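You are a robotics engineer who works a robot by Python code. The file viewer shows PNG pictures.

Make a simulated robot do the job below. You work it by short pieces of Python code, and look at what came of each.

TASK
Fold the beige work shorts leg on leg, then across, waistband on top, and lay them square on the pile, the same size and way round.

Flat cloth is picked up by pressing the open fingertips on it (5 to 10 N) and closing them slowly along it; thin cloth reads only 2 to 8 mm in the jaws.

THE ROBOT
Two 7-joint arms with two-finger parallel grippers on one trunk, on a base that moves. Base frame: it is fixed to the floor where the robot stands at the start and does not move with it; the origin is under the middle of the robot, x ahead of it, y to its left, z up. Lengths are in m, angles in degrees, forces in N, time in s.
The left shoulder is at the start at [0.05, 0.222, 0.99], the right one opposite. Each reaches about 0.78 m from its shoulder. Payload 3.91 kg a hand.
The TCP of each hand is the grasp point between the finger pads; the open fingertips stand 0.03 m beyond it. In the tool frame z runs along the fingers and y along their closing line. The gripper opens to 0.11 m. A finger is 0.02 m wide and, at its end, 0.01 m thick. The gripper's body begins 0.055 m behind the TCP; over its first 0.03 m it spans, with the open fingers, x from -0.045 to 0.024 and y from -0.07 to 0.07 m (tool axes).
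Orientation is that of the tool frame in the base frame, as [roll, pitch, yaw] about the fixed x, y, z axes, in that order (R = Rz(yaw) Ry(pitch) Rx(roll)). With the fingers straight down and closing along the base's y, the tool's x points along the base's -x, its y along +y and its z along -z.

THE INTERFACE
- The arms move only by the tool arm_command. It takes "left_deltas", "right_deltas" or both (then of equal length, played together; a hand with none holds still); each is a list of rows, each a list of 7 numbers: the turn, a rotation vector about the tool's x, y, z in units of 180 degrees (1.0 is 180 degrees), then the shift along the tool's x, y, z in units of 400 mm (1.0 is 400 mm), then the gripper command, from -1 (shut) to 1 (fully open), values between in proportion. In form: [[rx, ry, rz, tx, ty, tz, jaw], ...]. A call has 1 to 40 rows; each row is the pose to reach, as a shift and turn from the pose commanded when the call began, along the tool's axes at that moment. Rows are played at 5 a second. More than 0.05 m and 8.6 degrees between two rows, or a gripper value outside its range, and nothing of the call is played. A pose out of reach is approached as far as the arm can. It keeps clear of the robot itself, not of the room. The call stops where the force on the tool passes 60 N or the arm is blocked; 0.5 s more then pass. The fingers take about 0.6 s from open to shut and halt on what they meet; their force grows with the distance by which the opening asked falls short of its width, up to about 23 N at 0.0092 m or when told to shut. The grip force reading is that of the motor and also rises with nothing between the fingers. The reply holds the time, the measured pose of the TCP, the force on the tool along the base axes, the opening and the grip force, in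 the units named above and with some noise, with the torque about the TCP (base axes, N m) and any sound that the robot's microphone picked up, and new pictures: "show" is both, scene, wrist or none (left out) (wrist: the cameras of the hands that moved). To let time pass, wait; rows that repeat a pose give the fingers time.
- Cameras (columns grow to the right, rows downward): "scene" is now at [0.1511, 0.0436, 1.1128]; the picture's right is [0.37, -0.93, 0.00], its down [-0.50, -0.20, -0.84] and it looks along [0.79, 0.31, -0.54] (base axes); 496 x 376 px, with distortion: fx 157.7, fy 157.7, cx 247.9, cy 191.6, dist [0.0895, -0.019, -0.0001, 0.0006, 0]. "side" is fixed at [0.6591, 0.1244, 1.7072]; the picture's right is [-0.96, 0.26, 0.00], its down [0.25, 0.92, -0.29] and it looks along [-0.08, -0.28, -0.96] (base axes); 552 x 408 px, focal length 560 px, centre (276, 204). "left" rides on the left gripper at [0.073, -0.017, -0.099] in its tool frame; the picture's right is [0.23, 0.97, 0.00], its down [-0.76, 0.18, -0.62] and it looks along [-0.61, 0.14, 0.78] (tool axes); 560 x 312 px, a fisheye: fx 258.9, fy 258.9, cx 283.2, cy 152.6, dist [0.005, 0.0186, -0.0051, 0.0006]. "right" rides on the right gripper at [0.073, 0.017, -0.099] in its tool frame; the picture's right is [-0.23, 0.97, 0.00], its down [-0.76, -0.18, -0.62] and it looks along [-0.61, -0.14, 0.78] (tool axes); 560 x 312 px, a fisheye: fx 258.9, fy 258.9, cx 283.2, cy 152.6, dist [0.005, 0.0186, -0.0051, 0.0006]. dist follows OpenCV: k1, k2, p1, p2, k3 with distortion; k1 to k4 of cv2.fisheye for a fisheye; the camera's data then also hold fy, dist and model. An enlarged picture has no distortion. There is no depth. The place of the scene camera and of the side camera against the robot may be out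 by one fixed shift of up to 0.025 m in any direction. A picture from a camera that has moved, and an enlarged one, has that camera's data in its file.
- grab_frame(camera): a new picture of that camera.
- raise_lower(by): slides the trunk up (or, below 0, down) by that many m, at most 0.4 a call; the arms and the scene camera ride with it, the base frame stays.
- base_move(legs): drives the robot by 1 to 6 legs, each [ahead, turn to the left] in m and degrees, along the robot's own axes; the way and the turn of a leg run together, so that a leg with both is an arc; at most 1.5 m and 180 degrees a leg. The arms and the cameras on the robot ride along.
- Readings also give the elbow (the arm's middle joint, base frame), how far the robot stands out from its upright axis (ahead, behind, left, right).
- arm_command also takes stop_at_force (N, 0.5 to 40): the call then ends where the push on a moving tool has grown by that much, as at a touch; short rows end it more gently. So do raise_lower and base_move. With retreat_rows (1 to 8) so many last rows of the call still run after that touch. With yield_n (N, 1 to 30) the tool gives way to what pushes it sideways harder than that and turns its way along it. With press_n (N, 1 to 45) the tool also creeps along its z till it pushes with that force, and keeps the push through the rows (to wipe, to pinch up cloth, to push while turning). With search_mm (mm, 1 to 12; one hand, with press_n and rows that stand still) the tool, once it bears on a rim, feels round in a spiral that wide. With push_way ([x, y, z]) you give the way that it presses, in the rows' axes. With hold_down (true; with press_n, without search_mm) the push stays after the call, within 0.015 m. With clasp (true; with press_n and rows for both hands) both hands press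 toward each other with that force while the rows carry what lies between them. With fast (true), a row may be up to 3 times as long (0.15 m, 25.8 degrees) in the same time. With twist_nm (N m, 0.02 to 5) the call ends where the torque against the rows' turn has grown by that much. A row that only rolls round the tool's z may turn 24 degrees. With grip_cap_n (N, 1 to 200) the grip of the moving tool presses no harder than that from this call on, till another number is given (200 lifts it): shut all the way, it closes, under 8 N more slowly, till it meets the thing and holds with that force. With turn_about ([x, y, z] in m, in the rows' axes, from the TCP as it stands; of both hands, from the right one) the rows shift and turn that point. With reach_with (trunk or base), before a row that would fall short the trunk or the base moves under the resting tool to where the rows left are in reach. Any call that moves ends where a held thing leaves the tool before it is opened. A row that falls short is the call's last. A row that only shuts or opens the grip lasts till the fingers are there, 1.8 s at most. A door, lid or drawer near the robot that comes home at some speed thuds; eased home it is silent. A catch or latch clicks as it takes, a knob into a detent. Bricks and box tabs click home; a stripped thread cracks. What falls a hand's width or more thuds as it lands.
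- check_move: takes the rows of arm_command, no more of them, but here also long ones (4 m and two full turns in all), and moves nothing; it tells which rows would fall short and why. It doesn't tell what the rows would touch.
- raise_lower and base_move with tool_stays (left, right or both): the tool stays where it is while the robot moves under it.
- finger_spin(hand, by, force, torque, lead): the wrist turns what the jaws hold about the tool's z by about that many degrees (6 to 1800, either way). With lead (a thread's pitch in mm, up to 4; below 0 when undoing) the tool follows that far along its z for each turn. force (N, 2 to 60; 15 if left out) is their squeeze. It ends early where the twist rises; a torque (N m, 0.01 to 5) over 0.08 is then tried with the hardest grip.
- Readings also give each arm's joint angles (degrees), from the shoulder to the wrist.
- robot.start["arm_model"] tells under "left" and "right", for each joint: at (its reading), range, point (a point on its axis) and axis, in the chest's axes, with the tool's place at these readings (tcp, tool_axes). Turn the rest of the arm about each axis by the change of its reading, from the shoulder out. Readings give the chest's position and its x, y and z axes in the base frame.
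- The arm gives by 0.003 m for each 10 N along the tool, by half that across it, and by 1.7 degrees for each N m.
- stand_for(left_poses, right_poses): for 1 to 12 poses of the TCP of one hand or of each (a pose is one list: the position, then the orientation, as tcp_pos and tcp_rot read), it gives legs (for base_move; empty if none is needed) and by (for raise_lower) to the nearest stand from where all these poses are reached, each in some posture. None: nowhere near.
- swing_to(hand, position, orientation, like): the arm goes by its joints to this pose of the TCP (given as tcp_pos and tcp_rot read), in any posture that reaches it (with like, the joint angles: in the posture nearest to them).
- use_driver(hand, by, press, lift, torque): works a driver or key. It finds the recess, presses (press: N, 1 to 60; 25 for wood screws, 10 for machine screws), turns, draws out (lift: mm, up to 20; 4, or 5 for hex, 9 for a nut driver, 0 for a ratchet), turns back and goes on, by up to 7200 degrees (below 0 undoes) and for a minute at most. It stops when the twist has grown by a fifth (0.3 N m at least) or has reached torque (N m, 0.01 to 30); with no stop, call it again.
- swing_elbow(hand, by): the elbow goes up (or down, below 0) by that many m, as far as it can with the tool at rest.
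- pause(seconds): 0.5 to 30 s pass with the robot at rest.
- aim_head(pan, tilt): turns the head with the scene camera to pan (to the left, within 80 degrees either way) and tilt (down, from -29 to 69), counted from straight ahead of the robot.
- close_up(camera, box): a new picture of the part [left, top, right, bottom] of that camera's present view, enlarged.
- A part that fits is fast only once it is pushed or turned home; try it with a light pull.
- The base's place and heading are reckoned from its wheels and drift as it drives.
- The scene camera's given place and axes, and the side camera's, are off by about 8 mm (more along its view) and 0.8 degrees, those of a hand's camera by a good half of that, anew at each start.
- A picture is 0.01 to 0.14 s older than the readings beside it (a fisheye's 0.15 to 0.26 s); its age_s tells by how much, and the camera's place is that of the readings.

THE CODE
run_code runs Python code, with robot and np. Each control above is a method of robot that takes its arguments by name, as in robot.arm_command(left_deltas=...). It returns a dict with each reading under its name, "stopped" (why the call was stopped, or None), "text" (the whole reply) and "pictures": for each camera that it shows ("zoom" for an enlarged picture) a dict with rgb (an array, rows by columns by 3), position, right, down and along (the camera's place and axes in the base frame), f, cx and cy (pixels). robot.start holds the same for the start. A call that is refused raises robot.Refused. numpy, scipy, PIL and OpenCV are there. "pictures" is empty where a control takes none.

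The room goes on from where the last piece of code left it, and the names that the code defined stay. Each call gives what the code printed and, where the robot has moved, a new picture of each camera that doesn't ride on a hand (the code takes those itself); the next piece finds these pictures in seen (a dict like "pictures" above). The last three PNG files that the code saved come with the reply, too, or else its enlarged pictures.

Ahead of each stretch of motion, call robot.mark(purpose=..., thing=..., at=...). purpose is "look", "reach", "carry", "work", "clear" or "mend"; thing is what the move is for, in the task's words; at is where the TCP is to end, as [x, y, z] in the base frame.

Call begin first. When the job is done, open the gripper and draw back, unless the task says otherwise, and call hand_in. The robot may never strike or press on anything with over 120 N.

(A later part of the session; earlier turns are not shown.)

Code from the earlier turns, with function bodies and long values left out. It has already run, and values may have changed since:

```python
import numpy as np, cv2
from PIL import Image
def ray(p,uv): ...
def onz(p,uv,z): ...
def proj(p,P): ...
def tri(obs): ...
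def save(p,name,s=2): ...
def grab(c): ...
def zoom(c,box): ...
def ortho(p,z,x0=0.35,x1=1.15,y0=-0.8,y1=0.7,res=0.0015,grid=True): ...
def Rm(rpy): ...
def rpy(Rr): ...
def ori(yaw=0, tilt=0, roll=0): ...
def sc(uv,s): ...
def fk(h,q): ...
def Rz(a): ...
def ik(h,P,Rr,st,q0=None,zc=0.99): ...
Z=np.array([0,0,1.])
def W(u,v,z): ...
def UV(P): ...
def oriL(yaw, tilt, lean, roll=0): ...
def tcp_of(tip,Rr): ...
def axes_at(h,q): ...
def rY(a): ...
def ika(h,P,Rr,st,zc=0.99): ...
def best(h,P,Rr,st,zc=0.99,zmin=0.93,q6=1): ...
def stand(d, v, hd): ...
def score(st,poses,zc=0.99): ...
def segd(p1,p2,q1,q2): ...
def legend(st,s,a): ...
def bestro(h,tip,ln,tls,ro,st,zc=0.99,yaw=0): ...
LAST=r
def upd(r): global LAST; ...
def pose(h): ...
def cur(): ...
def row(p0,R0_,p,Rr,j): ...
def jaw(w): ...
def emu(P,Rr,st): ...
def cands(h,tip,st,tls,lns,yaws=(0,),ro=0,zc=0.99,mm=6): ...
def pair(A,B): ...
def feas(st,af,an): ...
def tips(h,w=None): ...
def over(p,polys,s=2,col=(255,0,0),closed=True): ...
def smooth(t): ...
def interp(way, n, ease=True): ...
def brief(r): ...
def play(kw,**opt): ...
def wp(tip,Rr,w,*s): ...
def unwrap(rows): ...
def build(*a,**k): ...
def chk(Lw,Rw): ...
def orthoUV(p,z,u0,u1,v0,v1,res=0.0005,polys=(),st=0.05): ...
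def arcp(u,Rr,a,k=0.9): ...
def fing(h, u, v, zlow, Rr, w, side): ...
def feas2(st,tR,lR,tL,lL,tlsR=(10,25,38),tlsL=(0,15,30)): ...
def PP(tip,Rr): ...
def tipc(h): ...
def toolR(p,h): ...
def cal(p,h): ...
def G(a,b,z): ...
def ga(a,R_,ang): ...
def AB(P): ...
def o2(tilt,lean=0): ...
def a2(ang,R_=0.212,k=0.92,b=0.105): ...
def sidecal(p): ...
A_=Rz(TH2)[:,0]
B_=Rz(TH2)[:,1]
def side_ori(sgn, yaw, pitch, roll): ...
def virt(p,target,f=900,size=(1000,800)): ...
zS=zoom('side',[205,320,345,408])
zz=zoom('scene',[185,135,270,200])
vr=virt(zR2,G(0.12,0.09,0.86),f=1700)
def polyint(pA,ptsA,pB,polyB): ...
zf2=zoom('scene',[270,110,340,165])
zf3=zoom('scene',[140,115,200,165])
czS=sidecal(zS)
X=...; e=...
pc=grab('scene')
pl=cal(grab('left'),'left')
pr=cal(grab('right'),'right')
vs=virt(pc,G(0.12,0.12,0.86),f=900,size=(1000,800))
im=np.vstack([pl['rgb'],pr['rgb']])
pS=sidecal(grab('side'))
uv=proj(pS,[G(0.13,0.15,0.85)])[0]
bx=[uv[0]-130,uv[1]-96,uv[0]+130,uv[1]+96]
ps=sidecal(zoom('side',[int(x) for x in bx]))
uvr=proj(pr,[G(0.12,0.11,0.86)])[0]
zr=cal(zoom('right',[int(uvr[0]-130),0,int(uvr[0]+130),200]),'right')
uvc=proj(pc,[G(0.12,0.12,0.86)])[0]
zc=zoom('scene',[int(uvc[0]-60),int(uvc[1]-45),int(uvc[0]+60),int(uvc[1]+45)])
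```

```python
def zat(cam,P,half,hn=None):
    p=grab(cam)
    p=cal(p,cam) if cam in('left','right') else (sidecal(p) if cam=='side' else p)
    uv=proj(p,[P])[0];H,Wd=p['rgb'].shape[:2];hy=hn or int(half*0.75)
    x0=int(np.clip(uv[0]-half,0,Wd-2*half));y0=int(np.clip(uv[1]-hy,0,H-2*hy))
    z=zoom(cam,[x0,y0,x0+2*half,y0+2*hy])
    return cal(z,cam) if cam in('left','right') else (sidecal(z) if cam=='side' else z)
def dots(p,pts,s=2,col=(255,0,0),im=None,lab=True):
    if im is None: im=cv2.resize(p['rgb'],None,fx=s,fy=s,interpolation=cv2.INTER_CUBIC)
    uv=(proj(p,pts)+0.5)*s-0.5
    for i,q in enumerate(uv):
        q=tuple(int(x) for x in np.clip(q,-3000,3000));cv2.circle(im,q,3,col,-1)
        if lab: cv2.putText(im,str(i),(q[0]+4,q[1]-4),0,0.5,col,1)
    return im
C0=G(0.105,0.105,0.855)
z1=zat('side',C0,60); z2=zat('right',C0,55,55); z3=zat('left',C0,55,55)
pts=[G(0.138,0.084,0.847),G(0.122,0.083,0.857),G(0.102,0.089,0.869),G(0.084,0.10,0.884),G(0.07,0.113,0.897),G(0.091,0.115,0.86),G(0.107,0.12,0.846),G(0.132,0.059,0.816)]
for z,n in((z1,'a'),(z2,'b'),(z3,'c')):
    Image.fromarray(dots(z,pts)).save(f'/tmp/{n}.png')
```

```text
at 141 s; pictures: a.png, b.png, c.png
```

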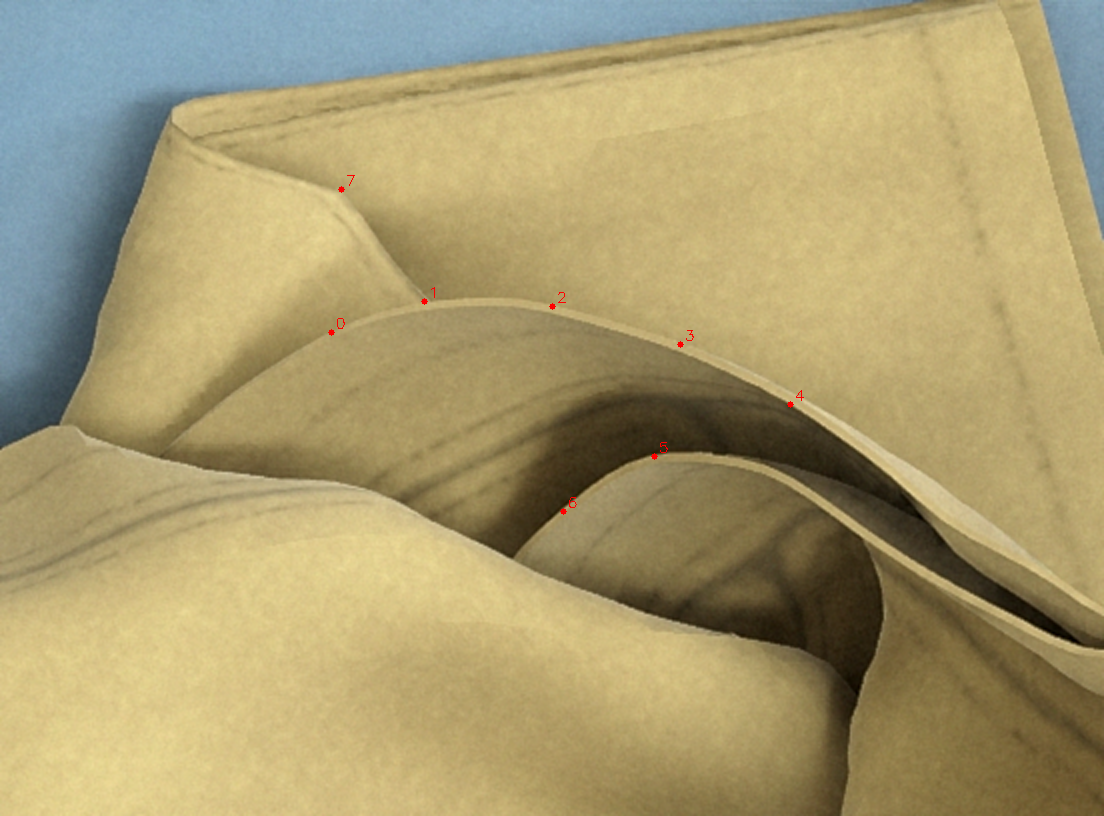

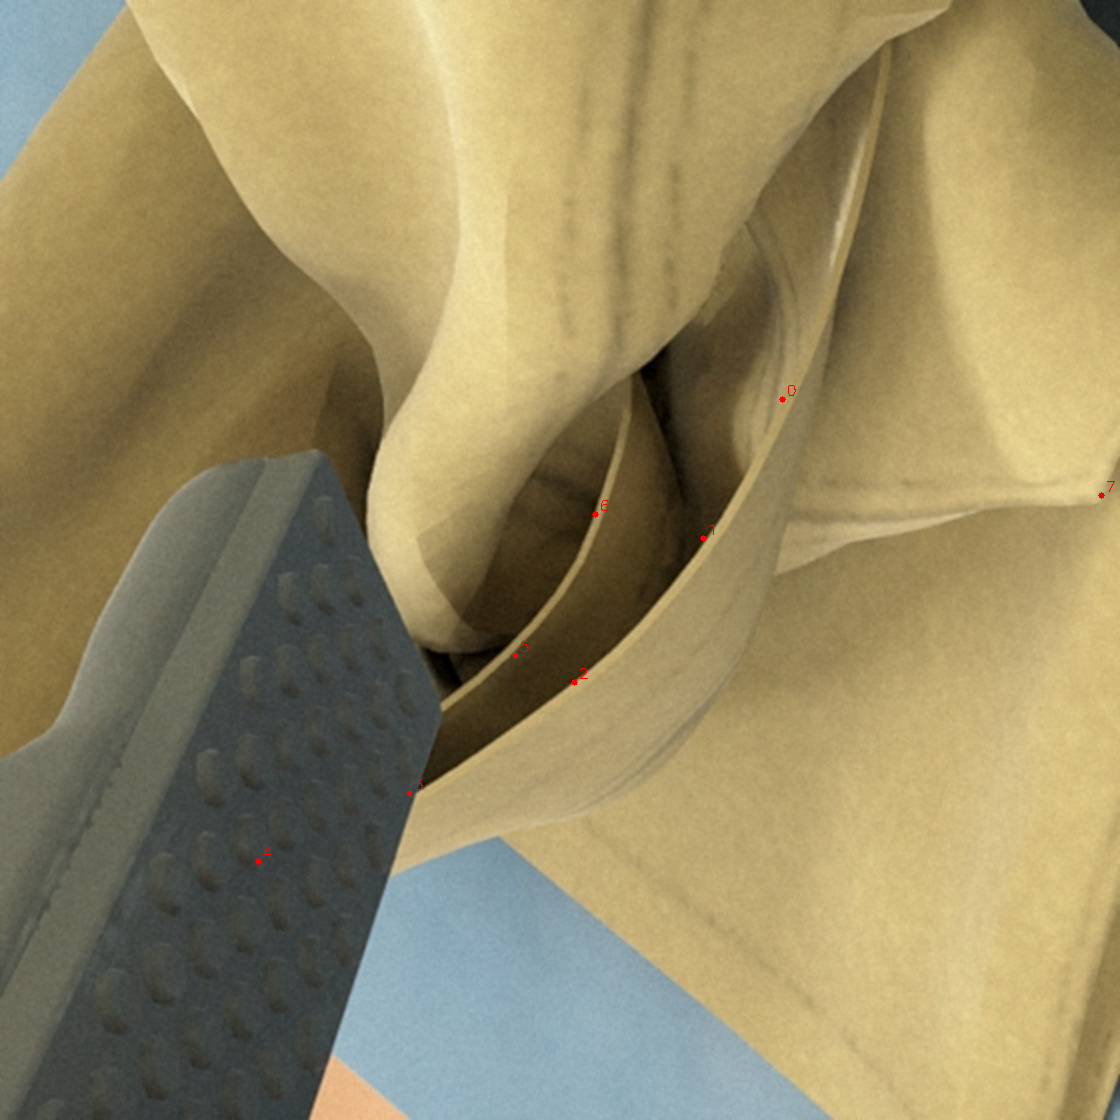

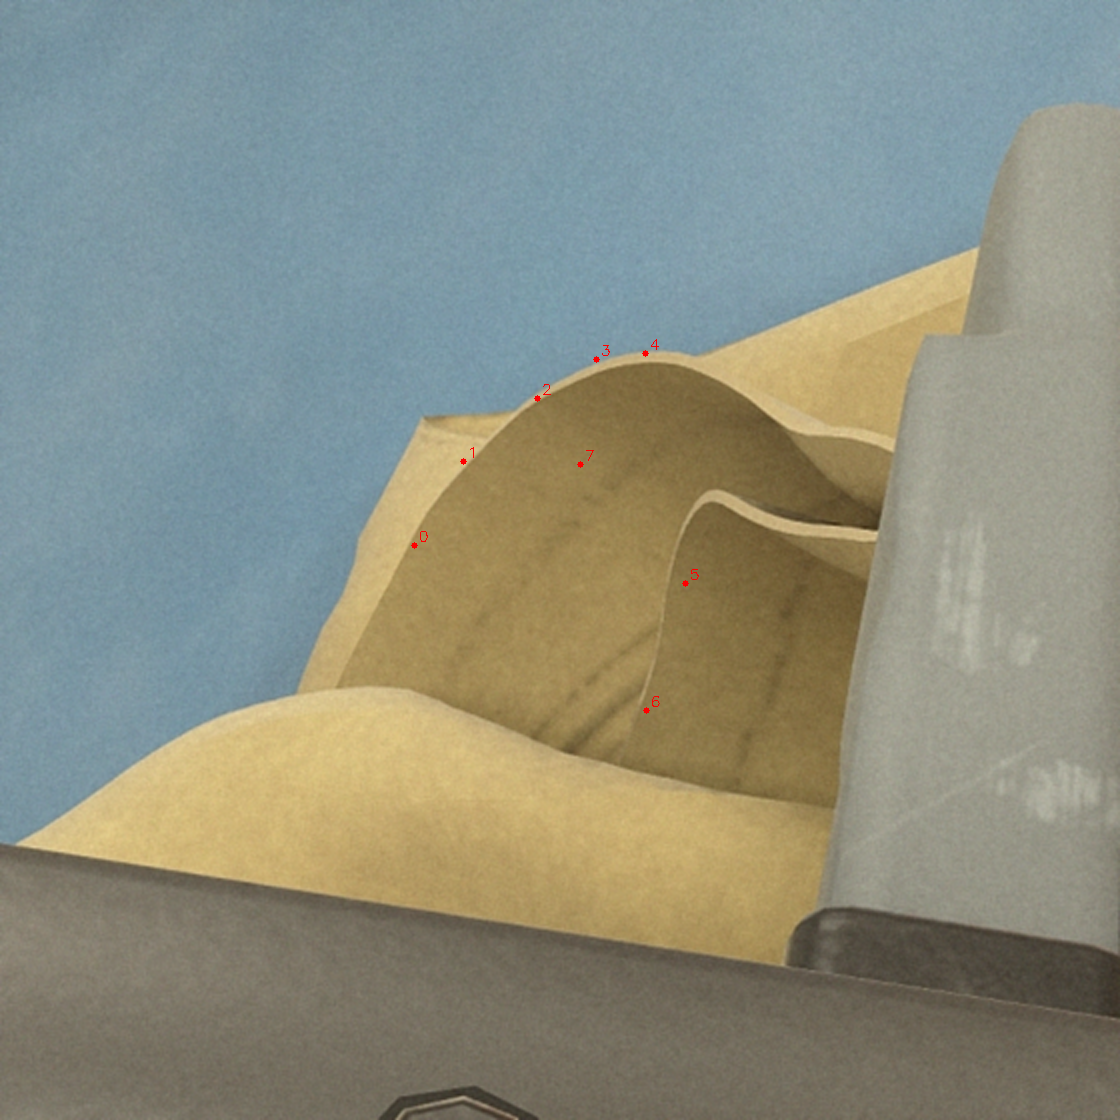

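```python
st=cur()
for o in [(-15,45,0),(-25,50,-25),(-35,50,-40),(-25,60,-30),(-40,46,-55)]:
    Rr=side_ori(1,*o);print('grasp',o,best('right',tcp_of(G(0.08,0.122,0.84),Rr),Rr,st))
for o in [(0,80,0),(45,80,-45),(90,80,0),(45,70,0),(30,70,0),(90,60,0),(0,60,0),(0,60,-45),(0,60,-90),(0,70,-90)]:
    Rr=side_ori(1,*o);print('apex',o,best('right',tcp_of(G(0.22,0.02,1.04),Rr),Rr,st))
for back in (0,0.08,0.15):
    s2=legend(st,-back,0)
    for o in [(90,45,0),(90,60,0),(70,45,0),(60,45,0),(45,45,0),(60,60,0),(90,30,0)]:
        Rr=side_ori(1,*o);print('end',back,o,best('right',tcp_of(G(-0.03,0.02,0.835),Rr),Rr,s2))
```

```text
grasp (-15, 45, 0) (np.float64(21.92909708346164), array([ 91.,  -1., -90.,  65., -61.,  54.,  48.]), array([ 0.56, -0.3 ,  0.99]))
grasp (-25, 50, -25) (np.float64(14.82045960603918), array([ 92.,  -8., -89.,  51., -57.,  67.,  59.]), array([ 0.55, -0.26,  1.  ]))
grasp (-35, 50, -40) (np.float64(7.662538359392698), array([ 92., -15., -89.,  36., -52.,  77.,  59.]), array([ 0.54, -0.22,  1.  ]))
grasp (-25, 60, -30) (np.float64(9.026183213586847), array([ 96., -14., -92.,  46., -59.,  72.,  67.]), array([ 0.54, -0.23,  1.02]))
grasp (-40, 46, -55) (np.float64(2.5144917376710225), array([ 91., -20., -90.,  23., -46.,  84.,  63.]), array([ 0.53, -0.2 ,  0.99]))
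apex (0, 80, 0) (-99, None, None)
apex (45, 80, -45) (-99, None, None)
apex (90, 80, 0) (-99, None, None)
apex (45, 70, 0) (-99, None, None)
apex (30, 70, 0) (-99, None, None)
apex (90, 60, 0) (-99, None, None)
apex (0, 60, 0) (-99, None, None)
apex (0, 60, -45) (-99, None, None)
apex (0, 60, -90) (-99, None, None)
apex (0, 70, -90) (-99, None, None)
end 0 (90, 45, 0) (np.float64(4.7863512113690945), array([ 100.,  -18.,  -94.,  106., -118.,  109., -144.]), array([ 0.53, -0.21,  1.04]))
end 0 (90, 60, 0) (np.float64(9.999375847396607), array([ 103.,  -13.,  -91.,  102., -104.,   99., -150.]), array([ 0.54, -0.24,  1.05]))
end 0 (70, 45, 0) (np.float64(14.088376149218902), array([ 100.,   -9.,  -95.,  118., -125.,   98., -157.]), array([ 0.55, -0.26,  1.04]))
end 0 (60, 45, 0) (np.float64(9.554696033575624), array([ 136.,  -12., -112.,  122., -114.,   58., -145.]), array([ 0.47, -0.24,  1.19]))
end 0 (45, 45, 0) (np.float64(5.2058732904392855), array([ 154.,  -17., -125.,  127., -134.,   29., -129.]), array([ 0.39, -0.23,  1.24]))
end 0 (60, 60, 0) (np.float64(1.7285086437364043), array([ 132.,   -8., -110.,  113.,  -91.,   54., -170.]), array([ 0.48, -0.27,  1.18]))
end 0 (90, 30, 0) (np.float64(-1.5877926047195956), array([ 101.,  -25., -102.,  107., -127.,  115., -137.]), array([ 0.51, -0.18,  1.04]))
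end 0.08 (90, 45, 0) (np.float64(10.842405945666428), array([  95.,  -12.,  -93.,   97., -127.,  104., -159.]), array([ 0.47, -0.24,  1.01]))
end 0.08 (90, 60, 0) (np.float64(10.33842344878613), array([ 119.,  -13., -107.,   90.,  -91.,   76., -162.]), array([ 0.43, -0.24,  1.12]))
end 0.08 (70, 45, 0) (np.float64(14.396354244953955), array([ 123.,   -9., -113.,  108., -114.,   66., -156.]), array([ 0.43, -0.27,  1.14]))
end 0.08 (60, 45, 0) (np.float64(14.42517375363812), array([ 132.,   -9., -121.,  112., -115.,   49., -156.]), array([ 0.4 , -0.27,  1.18]))
end 0.08 (45, 45, 0) (np.float64(17.216823268327573), array([  80.,   10.,  -81.,  115., -137.,   80.,  154.]), array([ 0.48, -0.36,  0.94]))
end 0.08 (60, 60, 0) (np.float64(12.969259093845096), array([  80.,   -1.,  -74.,  101., -127.,   98.,  159.]), array([ 0.48, -0.3 ,  0.94]))
end 0.08 (90, 30, 0) (np.float64(6.282135319329541), array([  95.,  -16., -101.,  100., -139.,  109., -152.]), array([ 0.46, -0.22,  1.01]))
end 0.15 (90, 45, 0) (np.float64(9.61736525263143), array([ 110.,  -13., -108.,   85., -112.,   81., -161.]), array([ 0.38, -0.24,  1.08]))
end 0.15 (90, 60, 0) (np.float64(1.032967866337799), array([  79.,  -13.,  -71.,   76., -138.,  106.,  171.]), array([ 0.39, -0.25,  0.94]))
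end 0.15 (70, 45, 0) (np.float64(8.815090648306352), array([ 131.,  -14., -128.,   96., -104.,   45., -162.]), array([ 0.33, -0.25,  1.17]))
end 0.15 (60, 45, 0) (np.float64(12.959458024682817), array([  81.,    5.,  -81.,  100., -140.,   83.,  159.]), array([ 0.41, -0.33,  0.95]))
end 0.15 (45, 45, 0) (np.float64(28.66154658846051), array([  81.,   11.,  -80.,  101., -133.,   71.,  143.]), array([ 0.41, -0.37,  0.95]))
end 0.15 (60, 60, 0) (np.float64(22.116786499944), array([  85.,   -0.,  -78.,   87., -122.,   87.,  150.]), array([ 0.41, -0.31,  0.97]))
end 0.15 (90, 30, 0) (np.float64(10.214316145337222), array([  94.,  -13., -102.,   90., -142.,   98., -160.]), array([ 0.39, -0.25,  1.01]))
at 141 s; pictures: none, as the robot has not moved
```

```python
for P in [(0.22,0.01,1.04),(0.18,0.01,1.04),(0.14,0.01,1.03)]:
  for o in [(0,45,0),(20,45,0),(20,30,0),(40,30,0),(40,30,30),(20,30,30),(0,30,0),(40,45,0)]:
    Rr=side_ori(1,*o);print('apex',P,o,best('right',tcp_of(G(*P),Rr),Rr,st))
for o in [(45,35,30),(45,35,60),(30,35,30),(30,35,60),(45,45,45),(20,35,0),(30,35,0)]:
    Rr=side_ori(1,*o);print('end',o,best('right',tcp_of(G(-0.04,0.02,0.835),Rr),Rr,st))
for P in [(0.22,0.16,1.06),(0.18,0.16,1.06),(0.14,0.16,1.05)]:
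  for o in [(0,27,90),(20,20,90),(20,10,90),(40,10,90),(30,20,100)]:
    Rr=side_ori(-1,*o);print('Lapex',P,o,best('left',tcp_of(G(*P),Rr),Rr,st,q6=1))
```

```text
apex (0.22, 0.01, 1.04) (0, 45, 0) (np.float64(12.462656480575106), array([ 120.,   -6., -130.,   26.,   -1.,   76.,   31.]), array([ 0.52, -0.28,  1.13]))
apex (0.22, 0.01, 1.04) (20, 45, 0) (np.float64(31.84422409705516), array([113.,   9., -88.,  55., -62.,  63.,  74.]), array([ 0.54, -0.35,  1.11]))
apex (0.22, 0.01, 1.04) (20, 30, 0) (np.float64(42.16902855822269), array([110.,  19., -90.,  71., -61.,  43.,  75.]), array([ 0.54, -0.4 ,  1.09]))
apex (0.22, 0.01, 1.04) (40, 30, 0) (np.float64(41.57282442519889), array([ 110.,   19.,  -87.,   83., -100.,   46.,  122.]), array([ 0.54, -0.4 ,  1.09]))
apex (0.22, 0.01, 1.04) (40, 30, 30) (np.float64(41.57282442519889), array([ 110.,   19.,  -87.,   83., -100.,   46.,   92.]), array([ 0.54, -0.4 ,  1.09]))
apex (0.22, 0.01, 1.04) (20, 30, 30) (np.float64(42.16902855822269), array([110.,  19., -90.,  71., -61.,  43.,  45.]), array([ 0.54, -0.4 ,  1.09]))
apex (0.22, 0.01, 1.04) (0, 30, 0) (np.float64(33.13080066615697), array([111.,  11., -98.,  47., -26.,  61.,  34.]), array([ 0.54, -0.36,  1.09]))
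apex (0.22, 0.01, 1.04) (40, 45, 0) (np.float64(32.62850245320297), array([117.,  10., -91.,  66., -79.,  60., 107.]), array([ 0.53, -0.35,  1.12]))
apex (0.18, 0.01, 1.04) (0, 45, 0) (np.float64(31.459294393349296), array([113.,   8., -89.,  51., -47.,  71.,  51.]), array([ 0.54, -0.35,  1.11]))
apex (0.18, 0.01, 1.04) (20, 45, 0) (np.float64(36.947558783173406), array([117.,  14., -93.,  69., -61.,  58.,  82.]), array([ 0.53, -0.37,  1.12]))
apex (0.18, 0.01, 1.04) (20, 30, 0) (np.float64(46.15902803900374), array([111.,  23., -89.,  83., -69.,  41.,  87.]), array([ 0.53, -0.42,  1.09]))
apex (0.18, 0.01, 1.04) (40, 30, 0) (np.float64(39.01229516641422), array([ 115.,   21.,  -91.,   93., -102.,   46.,  133.]), array([ 0.53, -0.41,  1.11]))
apex (0.18, 0.01, 1.04) (40, 30, 30) (np.float64(39.01229516641422), array([ 124.,   20., -103.,   93.,  -96.,   37.,  105.]), array([ 0.51, -0.41,  1.15]))
apex (0.18, 0.01, 1.04) (20, 30, 30) (np.float64(46.15902803900374), array([111.,  23., -89.,  83., -69.,  41.,  57.]), array([ 0.53, -0.42,  1.09]))
apex (0.18, 0.01, 1.04) (0, 30, 0) (np.float64(40.8884133357482), array([109.,  18., -91.,  64., -36.,  54.,  45.]), array([ 0.54, -0.39,  1.09]))
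apex (0.18, 0.01, 1.04) (40, 45, 0) (np.float64(36.01160734786501), array([118.,  13., -89.,  78., -84.,  61., 117.]), array([ 0.53, -0.37,  1.13]))
apex (0.14, 0.01, 1.03) (0, 45, 0) (np.float64(37.81595245448253), array([113.,  15., -88.,  68., -51.,  65.,  60.]), array([ 0.54, -0.38,  1.1 ]))
apex (0.14, 0.01, 1.03) (20, 45, 0) (np.float64(40.96291166459366), array([118.,  18., -91.,  82., -67.,  56.,  92.]), array([ 0.52, -0.4 ,  1.12]))
apex (0.14, 0.01, 1.03) (20, 30, 0) (np.float64(37.55010031749282), array([ 125.,   25., -107.,   94.,  -60.,   27.,   91.]), array([ 0.5 , -0.43,  1.14]))
apex (0.14, 0.01, 1.03) (40, 30, 0) (np.float64(29.51486347530704), array([ 115.,   23.,  -90.,  102., -109.,   49.,  142.]), array([ 0.53, -0.42,  1.11]))
apex (0.14, 0.01, 1.03) (40, 30, 30) (np.float64(29.51486347530704), array([ 139.,   17., -117.,  102.,  -97.,   26.,  121.]), array([ 0.47, -0.4 ,  1.2 ]))
apex (0.14, 0.01, 1.03) (20, 30, 30) (np.float64(37.55010031749282), array([ 125.,   25., -107.,   94.,  -60.,   27.,   61.]), array([ 0.5 , -0.43,  1.14]))
apex (0.14, 0.01, 1.03) (0, 30, 0) (np.float64(46.200478642717854), array([110.,  23., -91.,  79., -41.,  48.,  53.]), array([ 0.53, -0.42,  1.08]))
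apex (0.14, 0.01, 1.03) (40, 45, 0) (np.float64(38.558340956485836), array([118.,  16., -87.,  88., -88.,  62., 126.]), array([ 0.53, -0.38,  1.13]))
end (45, 35, 30) (np.float64(-0.6665003479338338), array([ 153.,  -21., -124.,  133., -148.,   46., -143.]), array([ 0.39, -0.21,  1.23]))
end (45, 35, 60) (np.float64(-0.6665003479338338), array([ 153.,  -21., -124.,  133., -148.,   46., -173.]), array([ 0.39, -0.21,  1.23]))
end (30, 35, 30) (np.float64(-2.0713182536170507), array([ 138.,   -5., -128.,  134., -164.,   43., -161.]), array([ 0.47, -0.28,  1.2 ]))
end (30, 35, 60) (np.float64(-2.0713182536170507), array([ 138.,   -5., -128.,  134., -164.,   43.,  169.]), array([ 0.47, -0.28,  1.2 ]))
end (45, 45, 45) (np.float64(4.1721410932293), array([ 136.,   -7., -116.,  128., -125.,   47.,  165.]), array([ 0.47, -0.27,  1.2 ]))
end (20, 35, 0) (np.float64(-0.5298293473398417), array([ 156.,  -21., -142.,  133.,  153.,   41.,  -81.]), array([ 0.38, -0.21,  1.23]))
end (30, 35, 0) (np.float64(-2.0713182536170507), array([ 138.,   -5., -128.,  134., -164.,   43., -131.]), array([ 0.47, -0.28,  1.2 ]))
Lapex (0.22, 0.16, 1.06) (0, 27, 90) (-99, None, None)
Lapex (0.22, 0.16, 1.06) (20, 20, 90) (np.float64(25.53811256676798), array([ 98.,  41., -68.,  40., -40.,  88., -66.]), array([0.46, 0.3 , 1.03]))
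Lapex (0.22, 0.16, 1.06) (20, 10, 90) (np.float64(30.046795796564822), array([ 90.,  43., -58.,  44., -37.,  84., -67.]), array([0.46, 0.31, 1.  ]))
Lapex (0.22, 0.16, 1.06) (40, 10, 90) (np.float64(55.367239447797374), array([ 73.,  53., -40.,  77., -59.,  59., -42.]), array([0.41, 0.35, 0.95]))
Lapex (0.22, 0.16, 1.06) (30, 20, 100) (np.float64(44.73410123999628), array([103.,  51., -82.,  59., -34.,  69., -69.]), array([0.42, 0.34, 1.04]))
Lapex (0.18, 0.16, 1.06) (0, 27, 90) (-99, None, None)
Lapex (0.18, 0.16, 1.06) (20, 20, 90) (np.float64(37.68467960740497), array([ 113.,   52., -101.,   58.,  -17.,   77.,  -70.]), array([0.41, 0.34, 1.06]))
Lapex (0.18, 0.16, 1.06) (20, 10, 90) (np.float64(41.86648503918056), array([108.,  56., -99.,  61.,  -8.,  73., -76.]), array([0.4 , 0.35, 1.05]))
Lapex (0.18, 0.16, 1.06) (40, 10, 90) (np.float64(44.61612957227862), array([ 66.,  59., -33.,  87., -60.,  58., -38.]), array([0.38, 0.36, 0.94]))
Lapex (0.18, 0.16, 1.06) (30, 20, 100) (np.float64(50.86567464385047), array([111.,  60., -94.,  72., -27.,  64., -68.]), array([0.38, 0.36, 1.05]))
Lapex (0.14, 0.16, 1.05) (0, 27, 90) (np.float64(12.562278999242665), array([ 121.,   40., -128.,   42.,    2.,  102.,  -88.]), array([0.44, 0.3 , 1.1 ]))
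Lapex (0.14, 0.16, 1.05) (20, 20, 90) (np.float64(41.62137695119617), array([ 118.,   61., -105.,   72.,  -16.,   72.,  -69.]), array([0.37, 0.37, 1.06]))
Lapex (0.14, 0.16, 1.05) (20, 10, 90) (np.float64(45.63081486819169), array([104.,  65., -91.,  75., -13.,  69., -72.]), array([0.36, 0.37, 1.02]))
Lapex (0.14, 0.16, 1.05) (40, 10, 90) (np.float64(34.607034010572875), array([ 58.,  68., -30.,  97., -54.,  53., -38.]), array([0.34, 0.38, 0.94]))
Lapex (0.14, 0.16, 1.05) (30, 20, 100) (np.float64(48.0009741044517), array([ 94.,  67., -69.,  84., -40.,  65., -59.]), array([0.36, 0.38, 1.01]))
at 141 s; pictures: none, as the robot has not moved
```

```python
def fingers(tip,Rr,w,L=0.05):
    out=[]
    for s in(-1,1):
        out.append(np.array([tip+Rr@[x,s*(w/2+y),0] for x,y in((-0.01,0),(0.01,0),(0.01,0.01),(-0.01,0.01))]))
        out.append(np.array([tip+Rr@[x,s*(w/2),z] for x,z in((-0.01,0),(0.01,0),(0.01,-L),(-0.01,-L))]))
    return out
Rg=side_ori(1,-22,48,-20); Tg=G(0.082,0.123,0.843); wg=0.038
print(Rg.T@A_,Rg.T@B_,Rg.T@Z)
z4=zat('scene',C0,40)
ims=[]
for z in (z1,z2,z4):
    im=over(z,fingers(Tg,Rg,wg),s=1.4);im=dots(z,pts,s=1.4,im=im,col=(0,0,255));ims.append(im)
for im,n in zip(ims,'abc'): Image.fromarray(im).save(f'/tmp/{n}.png')
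# nose of the bulge
for o in ([(z1,(370,318)),(z2,(225,322))],[(z1,(300,295)),(z2,(262,240))],[(z1,(410,335)),(z2,(200,300))]):
    X,e=tri(o);print(AB(X).round(3),X[2].round(3),e)
print(best('right',tcp_of(Tg,Rg),Rg,st))
```

```text
[ 0.96648177 -0.05551739 -0.25066074] [ 0.11635227 -0.77560118  0.62040709] [-0.22885615 -0.62877709 -0.74314483]
[0.081 0.143] 0.853 [0.0033, 0.0033]
[0.105 0.134] 0.848 [0.0012, 0.0012]
[0.075 0.155] 0.853 [0.0033, 0.0033]
(np.float64(16.914403801984406), array([ 92.,  -6., -89.,  55., -57.,  63.,  58.]), array([ 0.55, -0.27,  1.  ]))
at 141 s; pictures: a.png, b.png, c.png
```

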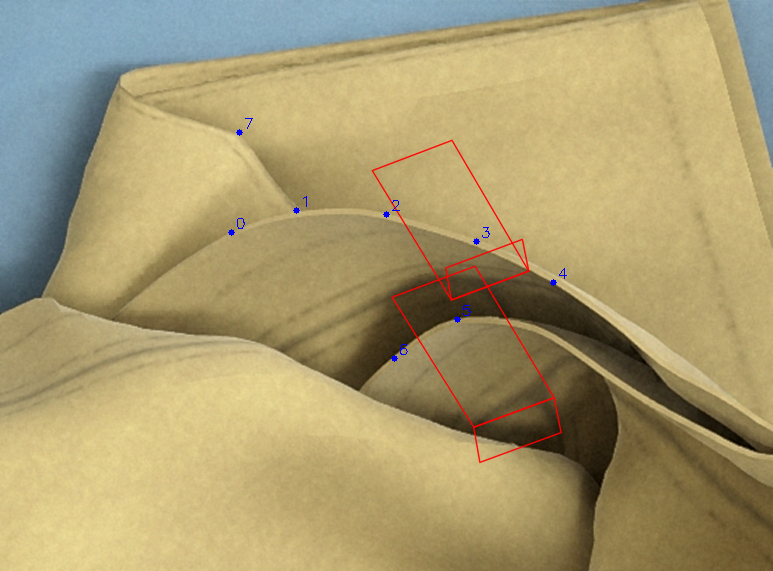

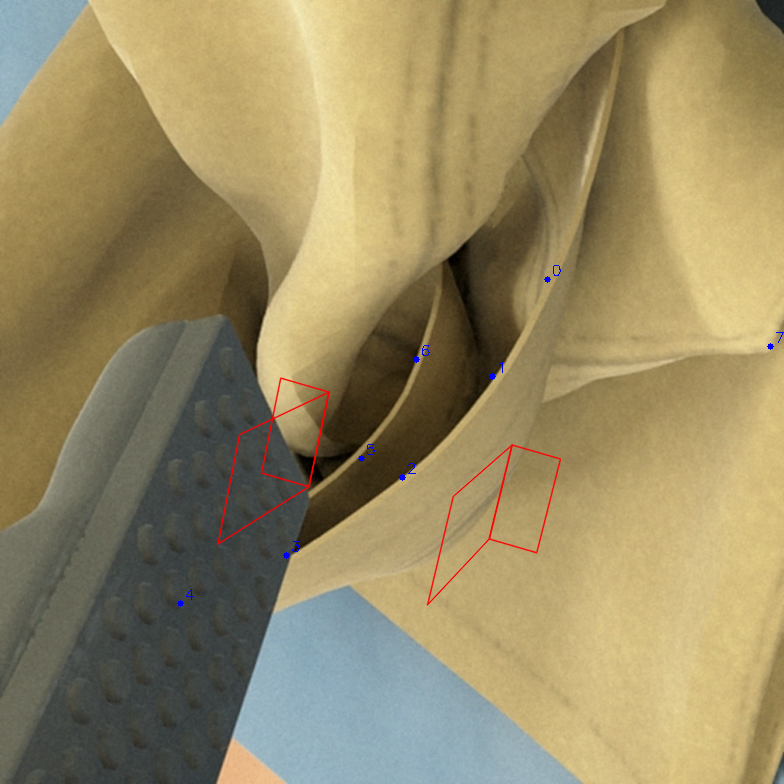

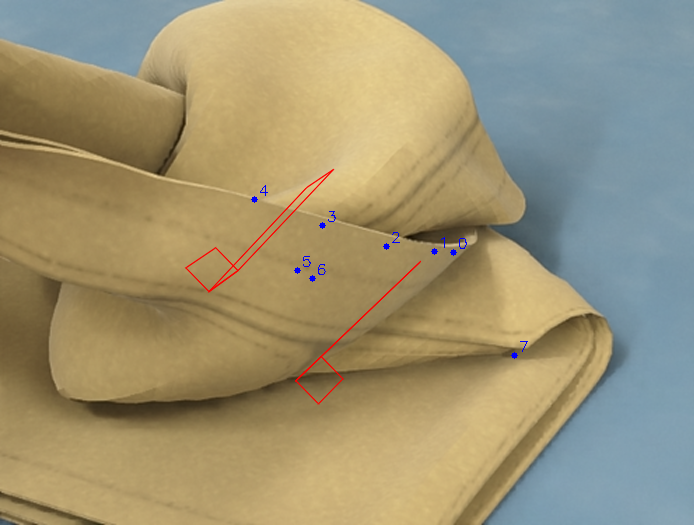

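```python
wg=0.035; Tg=G(0.083,0.122,0.8415); fg=Rg[:,2]
kw=build({'right':[wp(Tg-0.115*fg+0.005*A_,side_ori(1,-14,46,-8),0.042),wp(Tg-0.062*fg,Rg,wg)]})
print(len(kw['right_deltas']),robot.check_move(**kw)['text'])
robot.mark(purpose='mend',thing='waistband centre of the beige work shorts',at=list(tcp_of(Tg,Rg)))
r=play(kw)
z1=zat('side',C0,60); z2=zat('right',C0,75,75); z3=zat('left',C0,55,55)
for z,n in((z1,'a'),(z2,'b'),(z3,'c')):
    im=over(z,fingers(Tg,Rg,wg),s=1.5);im=dots(z,pts,s=1.5,im=im,col=(0,0,255));im=dots(z,np.vstack(tips('right')),s=1.5,im=im,col=(0,255,0),lab=False);Image.fromarray(im).save(f'/tmp/{n}.png')
```

```text
6 every row is in reach
t 142.5 stopped None
  left tcp [0.5713 0.1976 0.9641] tip uv [-0.0144  0.2118] z 0.9506 rot [-128.3, -43.3, -154.5] F [0.6, 1.2, -0.6] w 0.0032 5.8 q [79.9, 78.2, -67.0, 92.3, -29.3, 89.4, -114.7] el [0.301, 0.398, 0.985]
  right tcp [0.6697 0.0611 0.9111] tip uv [0.0708 0.1136] z 0.8888 rot [-139.7, 13.3, 4.1] F [0.6, 0.2, 0.1] w 0.0344 0.1 q [97.4, 0.0, -89.8, 57.7, -51.0, 66.9, 56.2] el [0.555, -0.301, 1.029]
at 142 s; pictures: scene, side, a.png, b.png, c.png
```

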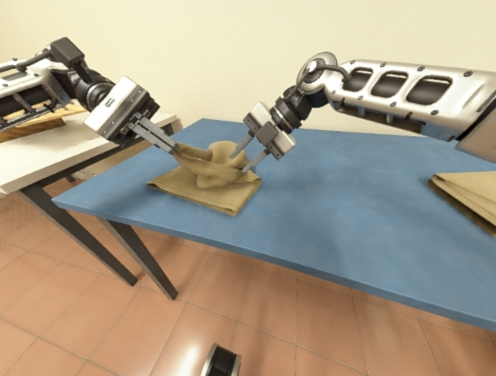

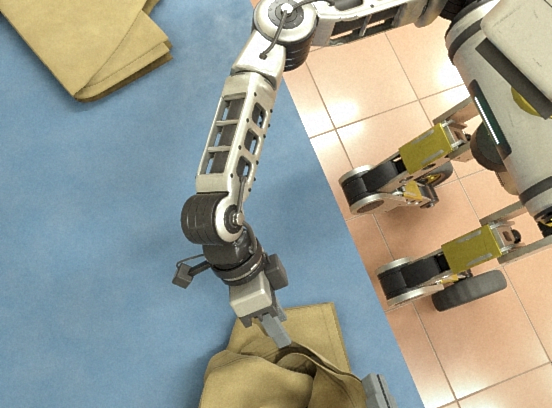

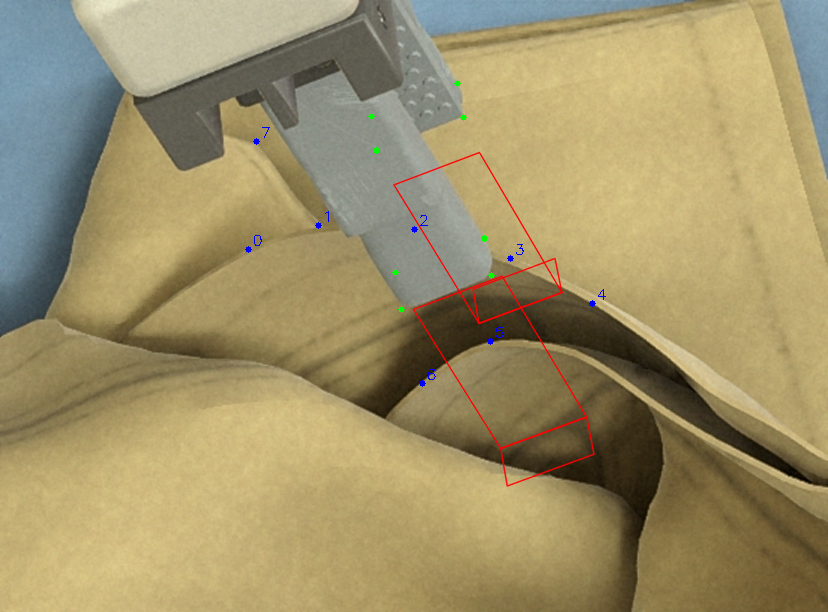

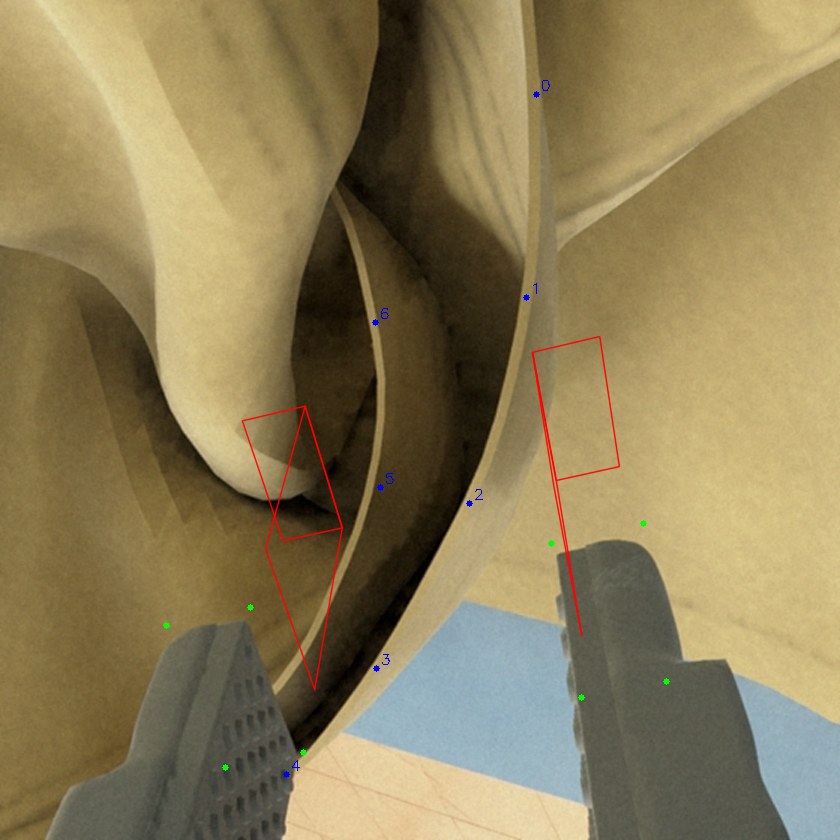

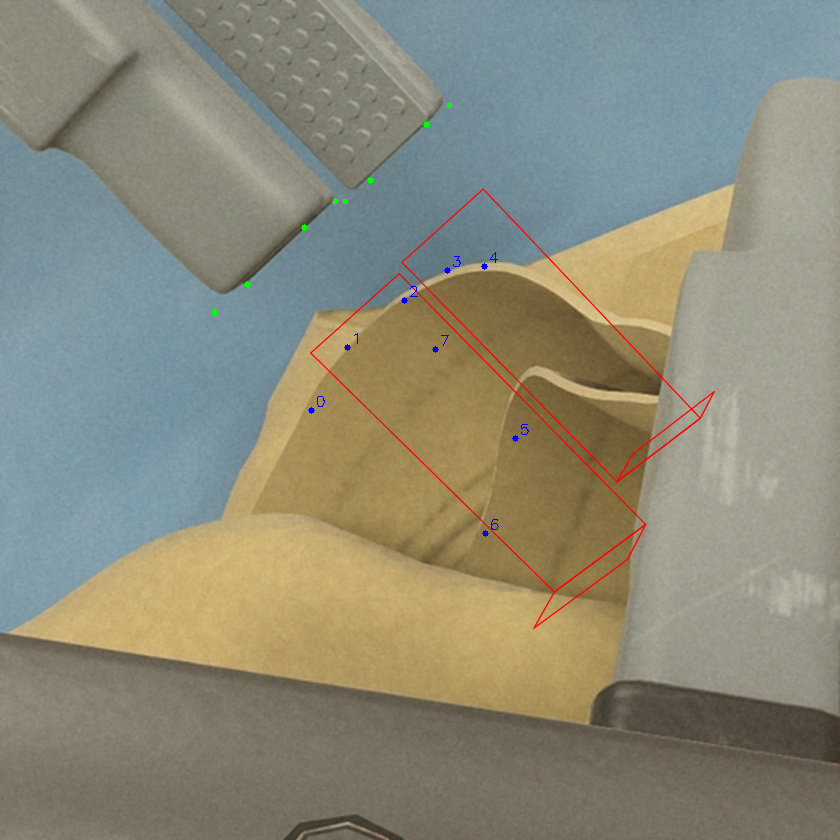

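```python
# front edge: side polyline x right-cam rays
def curve3(pa,ua,pb,ub,s=1.5):
    ua=(np.array(ua,float)+0.5)/s-0.5;ub=(np.array(ub,float)+0.5)/s-0.5
    t=np.linspace(0,len(ub)-1,300);U2=np.stack([np.interp(t,np.arange(len(ub)),ub[:,i]) for i in(0,1)],1)
    out=[]
    for u in ua:
        res=[tri([(pa,u),(pb,v)]) for v in U2];i=int(np.argmin([r_[1][0] for r_ in res]));out.append((res[i][0],res[i][1][0],i))
    return out
fr_side=[(390,415),(422,383),(460,355),(500,341),(545,343),(585,355),(625,385),(680,422)]
fr_right=[(355,235),(375,320),(381,400),(372,490),(345,570),(315,635),(280,685)]
for X,e,i in curve3(z2,fr_right,z1,fr_side): print('front',AB(X).round(3),X[2].round(3),e,i,'tool',(Rg.T@(X-Tg)).round(4))
for X in pts[:5]: print('back tool',(Rg.T@(X-Tg)).round(4))
```

```text
front [0.115 0.125] 0.84 0.0001 0 tool [ 0.032  -0.0029 -0.0052]
front [0.107 0.12 ] 0.846 0.0 42 tool [ 0.0222 -0.0025 -0.0107]
front [0.1   0.117] 0.853 0.0 76 tool [ 0.0132 -0.004  -0.0157]
front [0.091 0.116] 0.861 0.0 117 tool [ 0.0029 -0.0078 -0.0207]
front [0.084 0.117] 0.87 0.0 153 tool [-0.0062 -0.0141 -0.0246]
front [0.077 0.12 ] 0.878 0.0 190 tool [-0.0143 -0.0209 -0.0266]
front [0.074 0.122] 0.886 0.0 212 tool [-0.0192 -0.0275 -0.0302]
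back tool [ 0.0475  0.023  -0.0414]
back tool [ 0.0296  0.0183 -0.0455]
back tool [ 0.0082  0.0072 -0.0457]
back tool [-0.0113 -0.0097 -0.0455]
back tool [-0.0263 -0.0272 -0.0436]
at 142 s; pictures: none, as the robot has not moved
```

```python
frp=[x[0] for x in curve3(z2,fr_right,z1,fr_side)]
Rg2=side_ori(1,-22,48,-34); Tg2=Tg+Rg@[0.005,0.0,0.004]; wg=0.037
for X in frp: print('front',(Rg2.T@(X-Tg2)).round(4))
for X in pts[:5]: print('back',(Rg2.T@(X-Tg2)).round(4))
print(np.vstack(fingers(Tg2,Rg2,wg))[:,2].min(), best('right',tcp_of(Tg2,Rg2),Rg2,st))
for z,n in((z1,'a'),(z2,'b')):
    im=over(z,fingers(Tg2,Rg2,wg),s=1.5);Image.fromarray(im).save(f'/tmp/{n}.png')
```

```text
front [ 0.0254 -0.0094 -0.0092]
front [ 0.016  -0.0066 -0.0147]
front [ 0.007  -0.0058 -0.0197]
front [-0.004  -0.007  -0.0247]
front [-0.0143 -0.011  -0.0286]
front [-0.0237 -0.0156 -0.0306]
front [-0.0301 -0.0208 -0.0342]
back [ 0.0468  0.012  -0.0454]
back [ 0.0283  0.0118 -0.0495]
back [ 0.0049  0.0063 -0.0497]
back [-0.0182 -0.0055 -0.0495]
back [-0.037  -0.0188 -0.0476]
0.8178314783148148 (np.float64(15.851789392987058), array([ 91.,  -7., -89.,  52., -57.,  63.,  70.]), array([ 0.55, -0.26,  1.  ]))
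at 142 s; pictures: a.png, b.png
```

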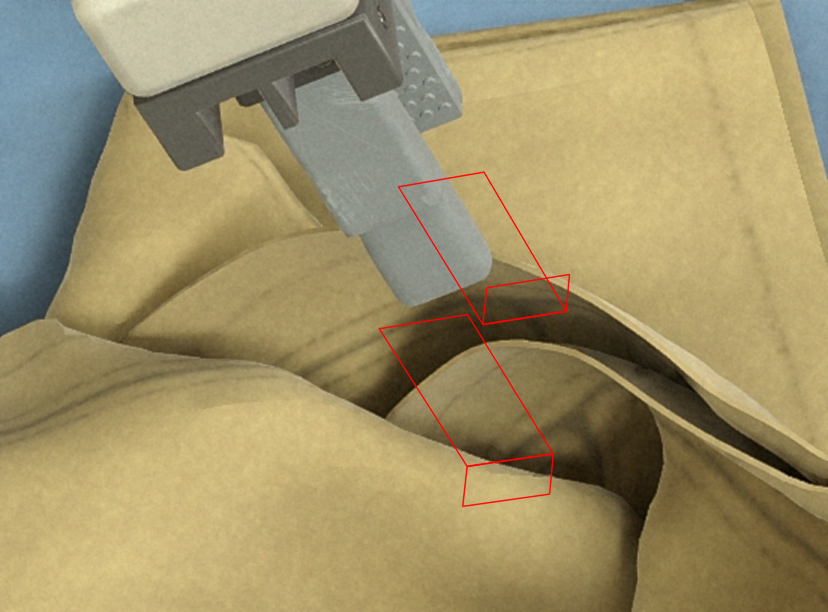

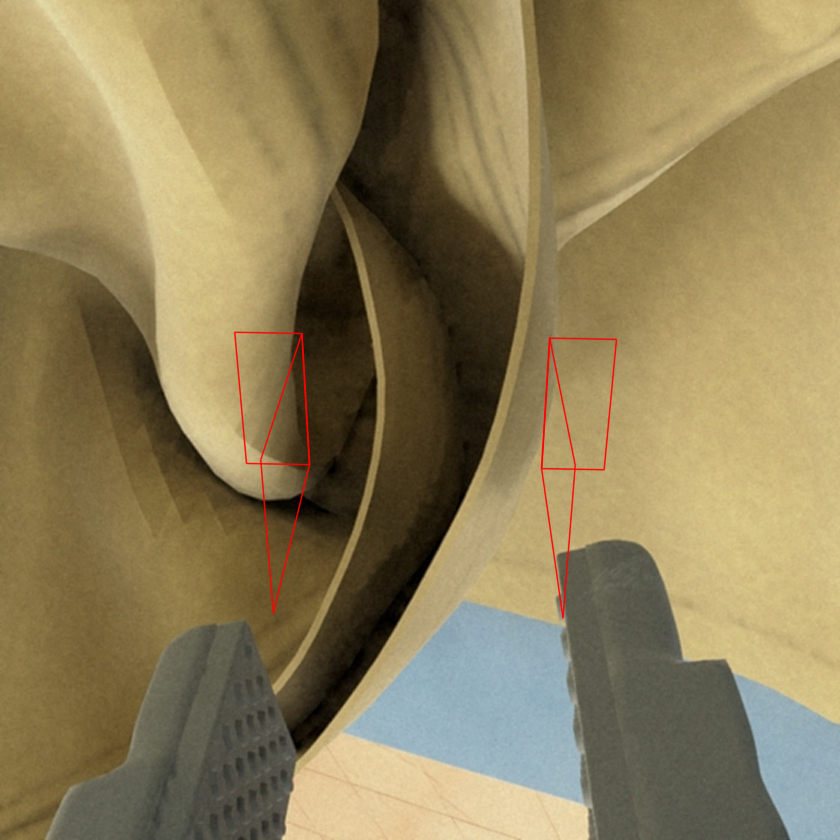

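```python
Tg3=Tg2+Rg2@[0,0.003,0]; fg=Rg2[:,2]; wg=0.035
kw=build({'right':[wp(Tg3-0.04*fg,Rg2,wg),wp(Tg3,Rg2,wg)]},n=5)
r=play(kw)
z1=zat('side',C0,60); z2=zat('right',C0,75,75); z3=zat('left',C0,55,55)
for z,n in((z1,'a'),(z2,'b'),(z3,'c')): save(z,f'/tmp/{n}.png',1.4)
```

```text
t 143.8 stopped None
  left tcp [0.5714 0.1977 0.964 ] tip uv [-0.0143  0.2119] z 0.9505 rot [-128.3, -43.3, -154.5] F [0.4, 1.2, -0.6] w 0.0032 6.0 q [79.9, 78.2, -67.0, 92.3, -29.3, 89.4, -114.7] el [0.301, 0.398, 0.985]
  right tcp [0.6604 0.1012 0.8578] tip uv [0.0649 0.1543] z 0.8356 rot [-143.0, 21.9, -7.1] F [1.4, 0.7, 0.3] w 0.0344 0.1 q [93.0, -7.1, -93.9, 52.2, -51.1, 61.5, 67.4] el [0.551, -0.265, 1.005]
at 144 s; pictures: scene, side, a.png, b.png, c.png
```

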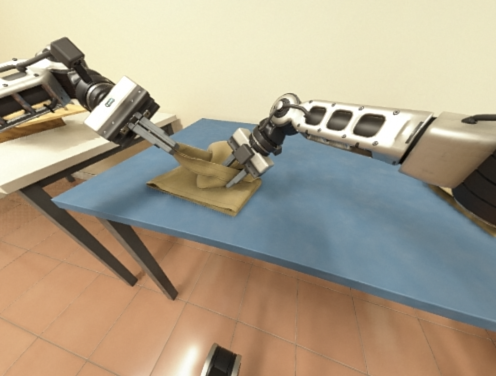

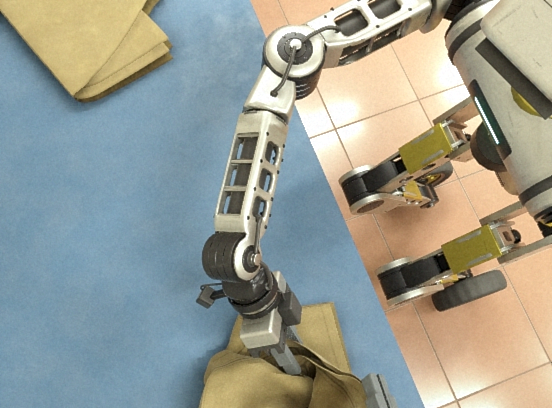

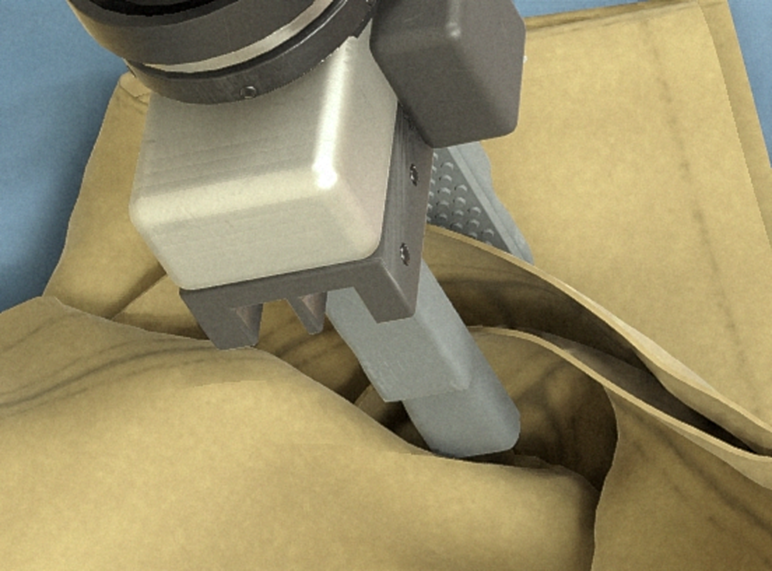

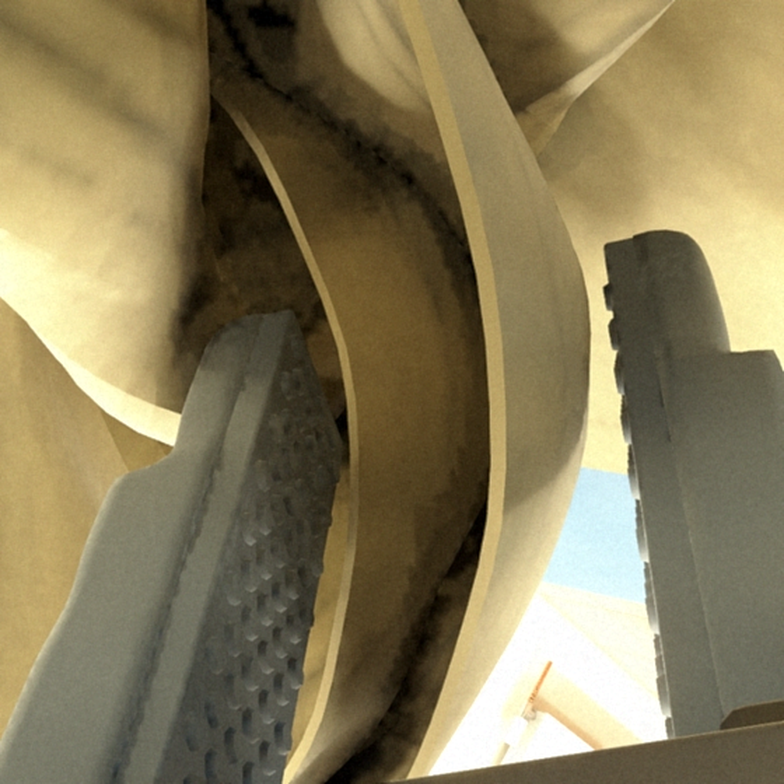

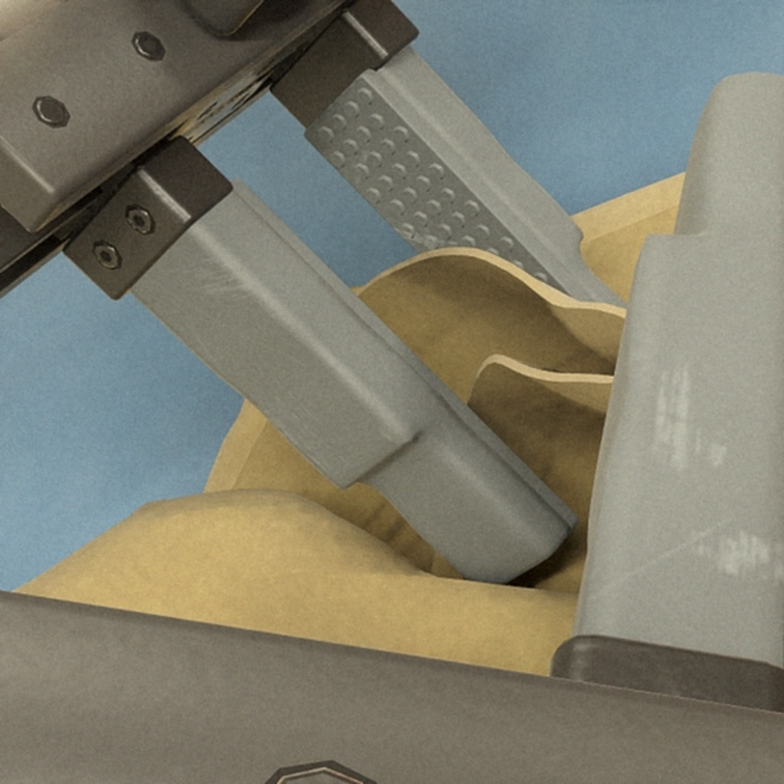

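```python
r=play({'right_deltas':[[0,0,0,0,0,0,-1]]})
z1=zat('side',C0,60); z2=zat('right',C0,75,75); z3=zat('left',C0,55,55)
for z,n in((z1,'a'),(z2,'b'),(z3,'c')): save(z,f'/tmp/{n}.png',1.2)
```

```text
t 145.4 stopped None
  left tcp [0.5714 0.1976 0.964 ] tip uv [-0.0143  0.2118] z 0.9505 rot [-128.3, -43.3, -154.5] F [0.4, 0.9, -0.7] w 0.0032 6.4 q [79.9, 78.2, -67.0, 92.3, -29.3, 89.4, -114.7] el [0.301, 0.398, 0.985]
  right tcp [0.6605 0.101  0.8578] tip uv [0.065  0.1541] z 0.8356 rot [-143.0, 21.9, -7.1] F [1.3, 0.9, 0.4] w 0.0032 23.4 q [93.0, -7.0, -93.9, 52.2, -51.1, 61.5, 67.4] el [0.551, -0.265, 1.005]
at 145 s; pictures: scene, side, a.png, b.png, c.png
```

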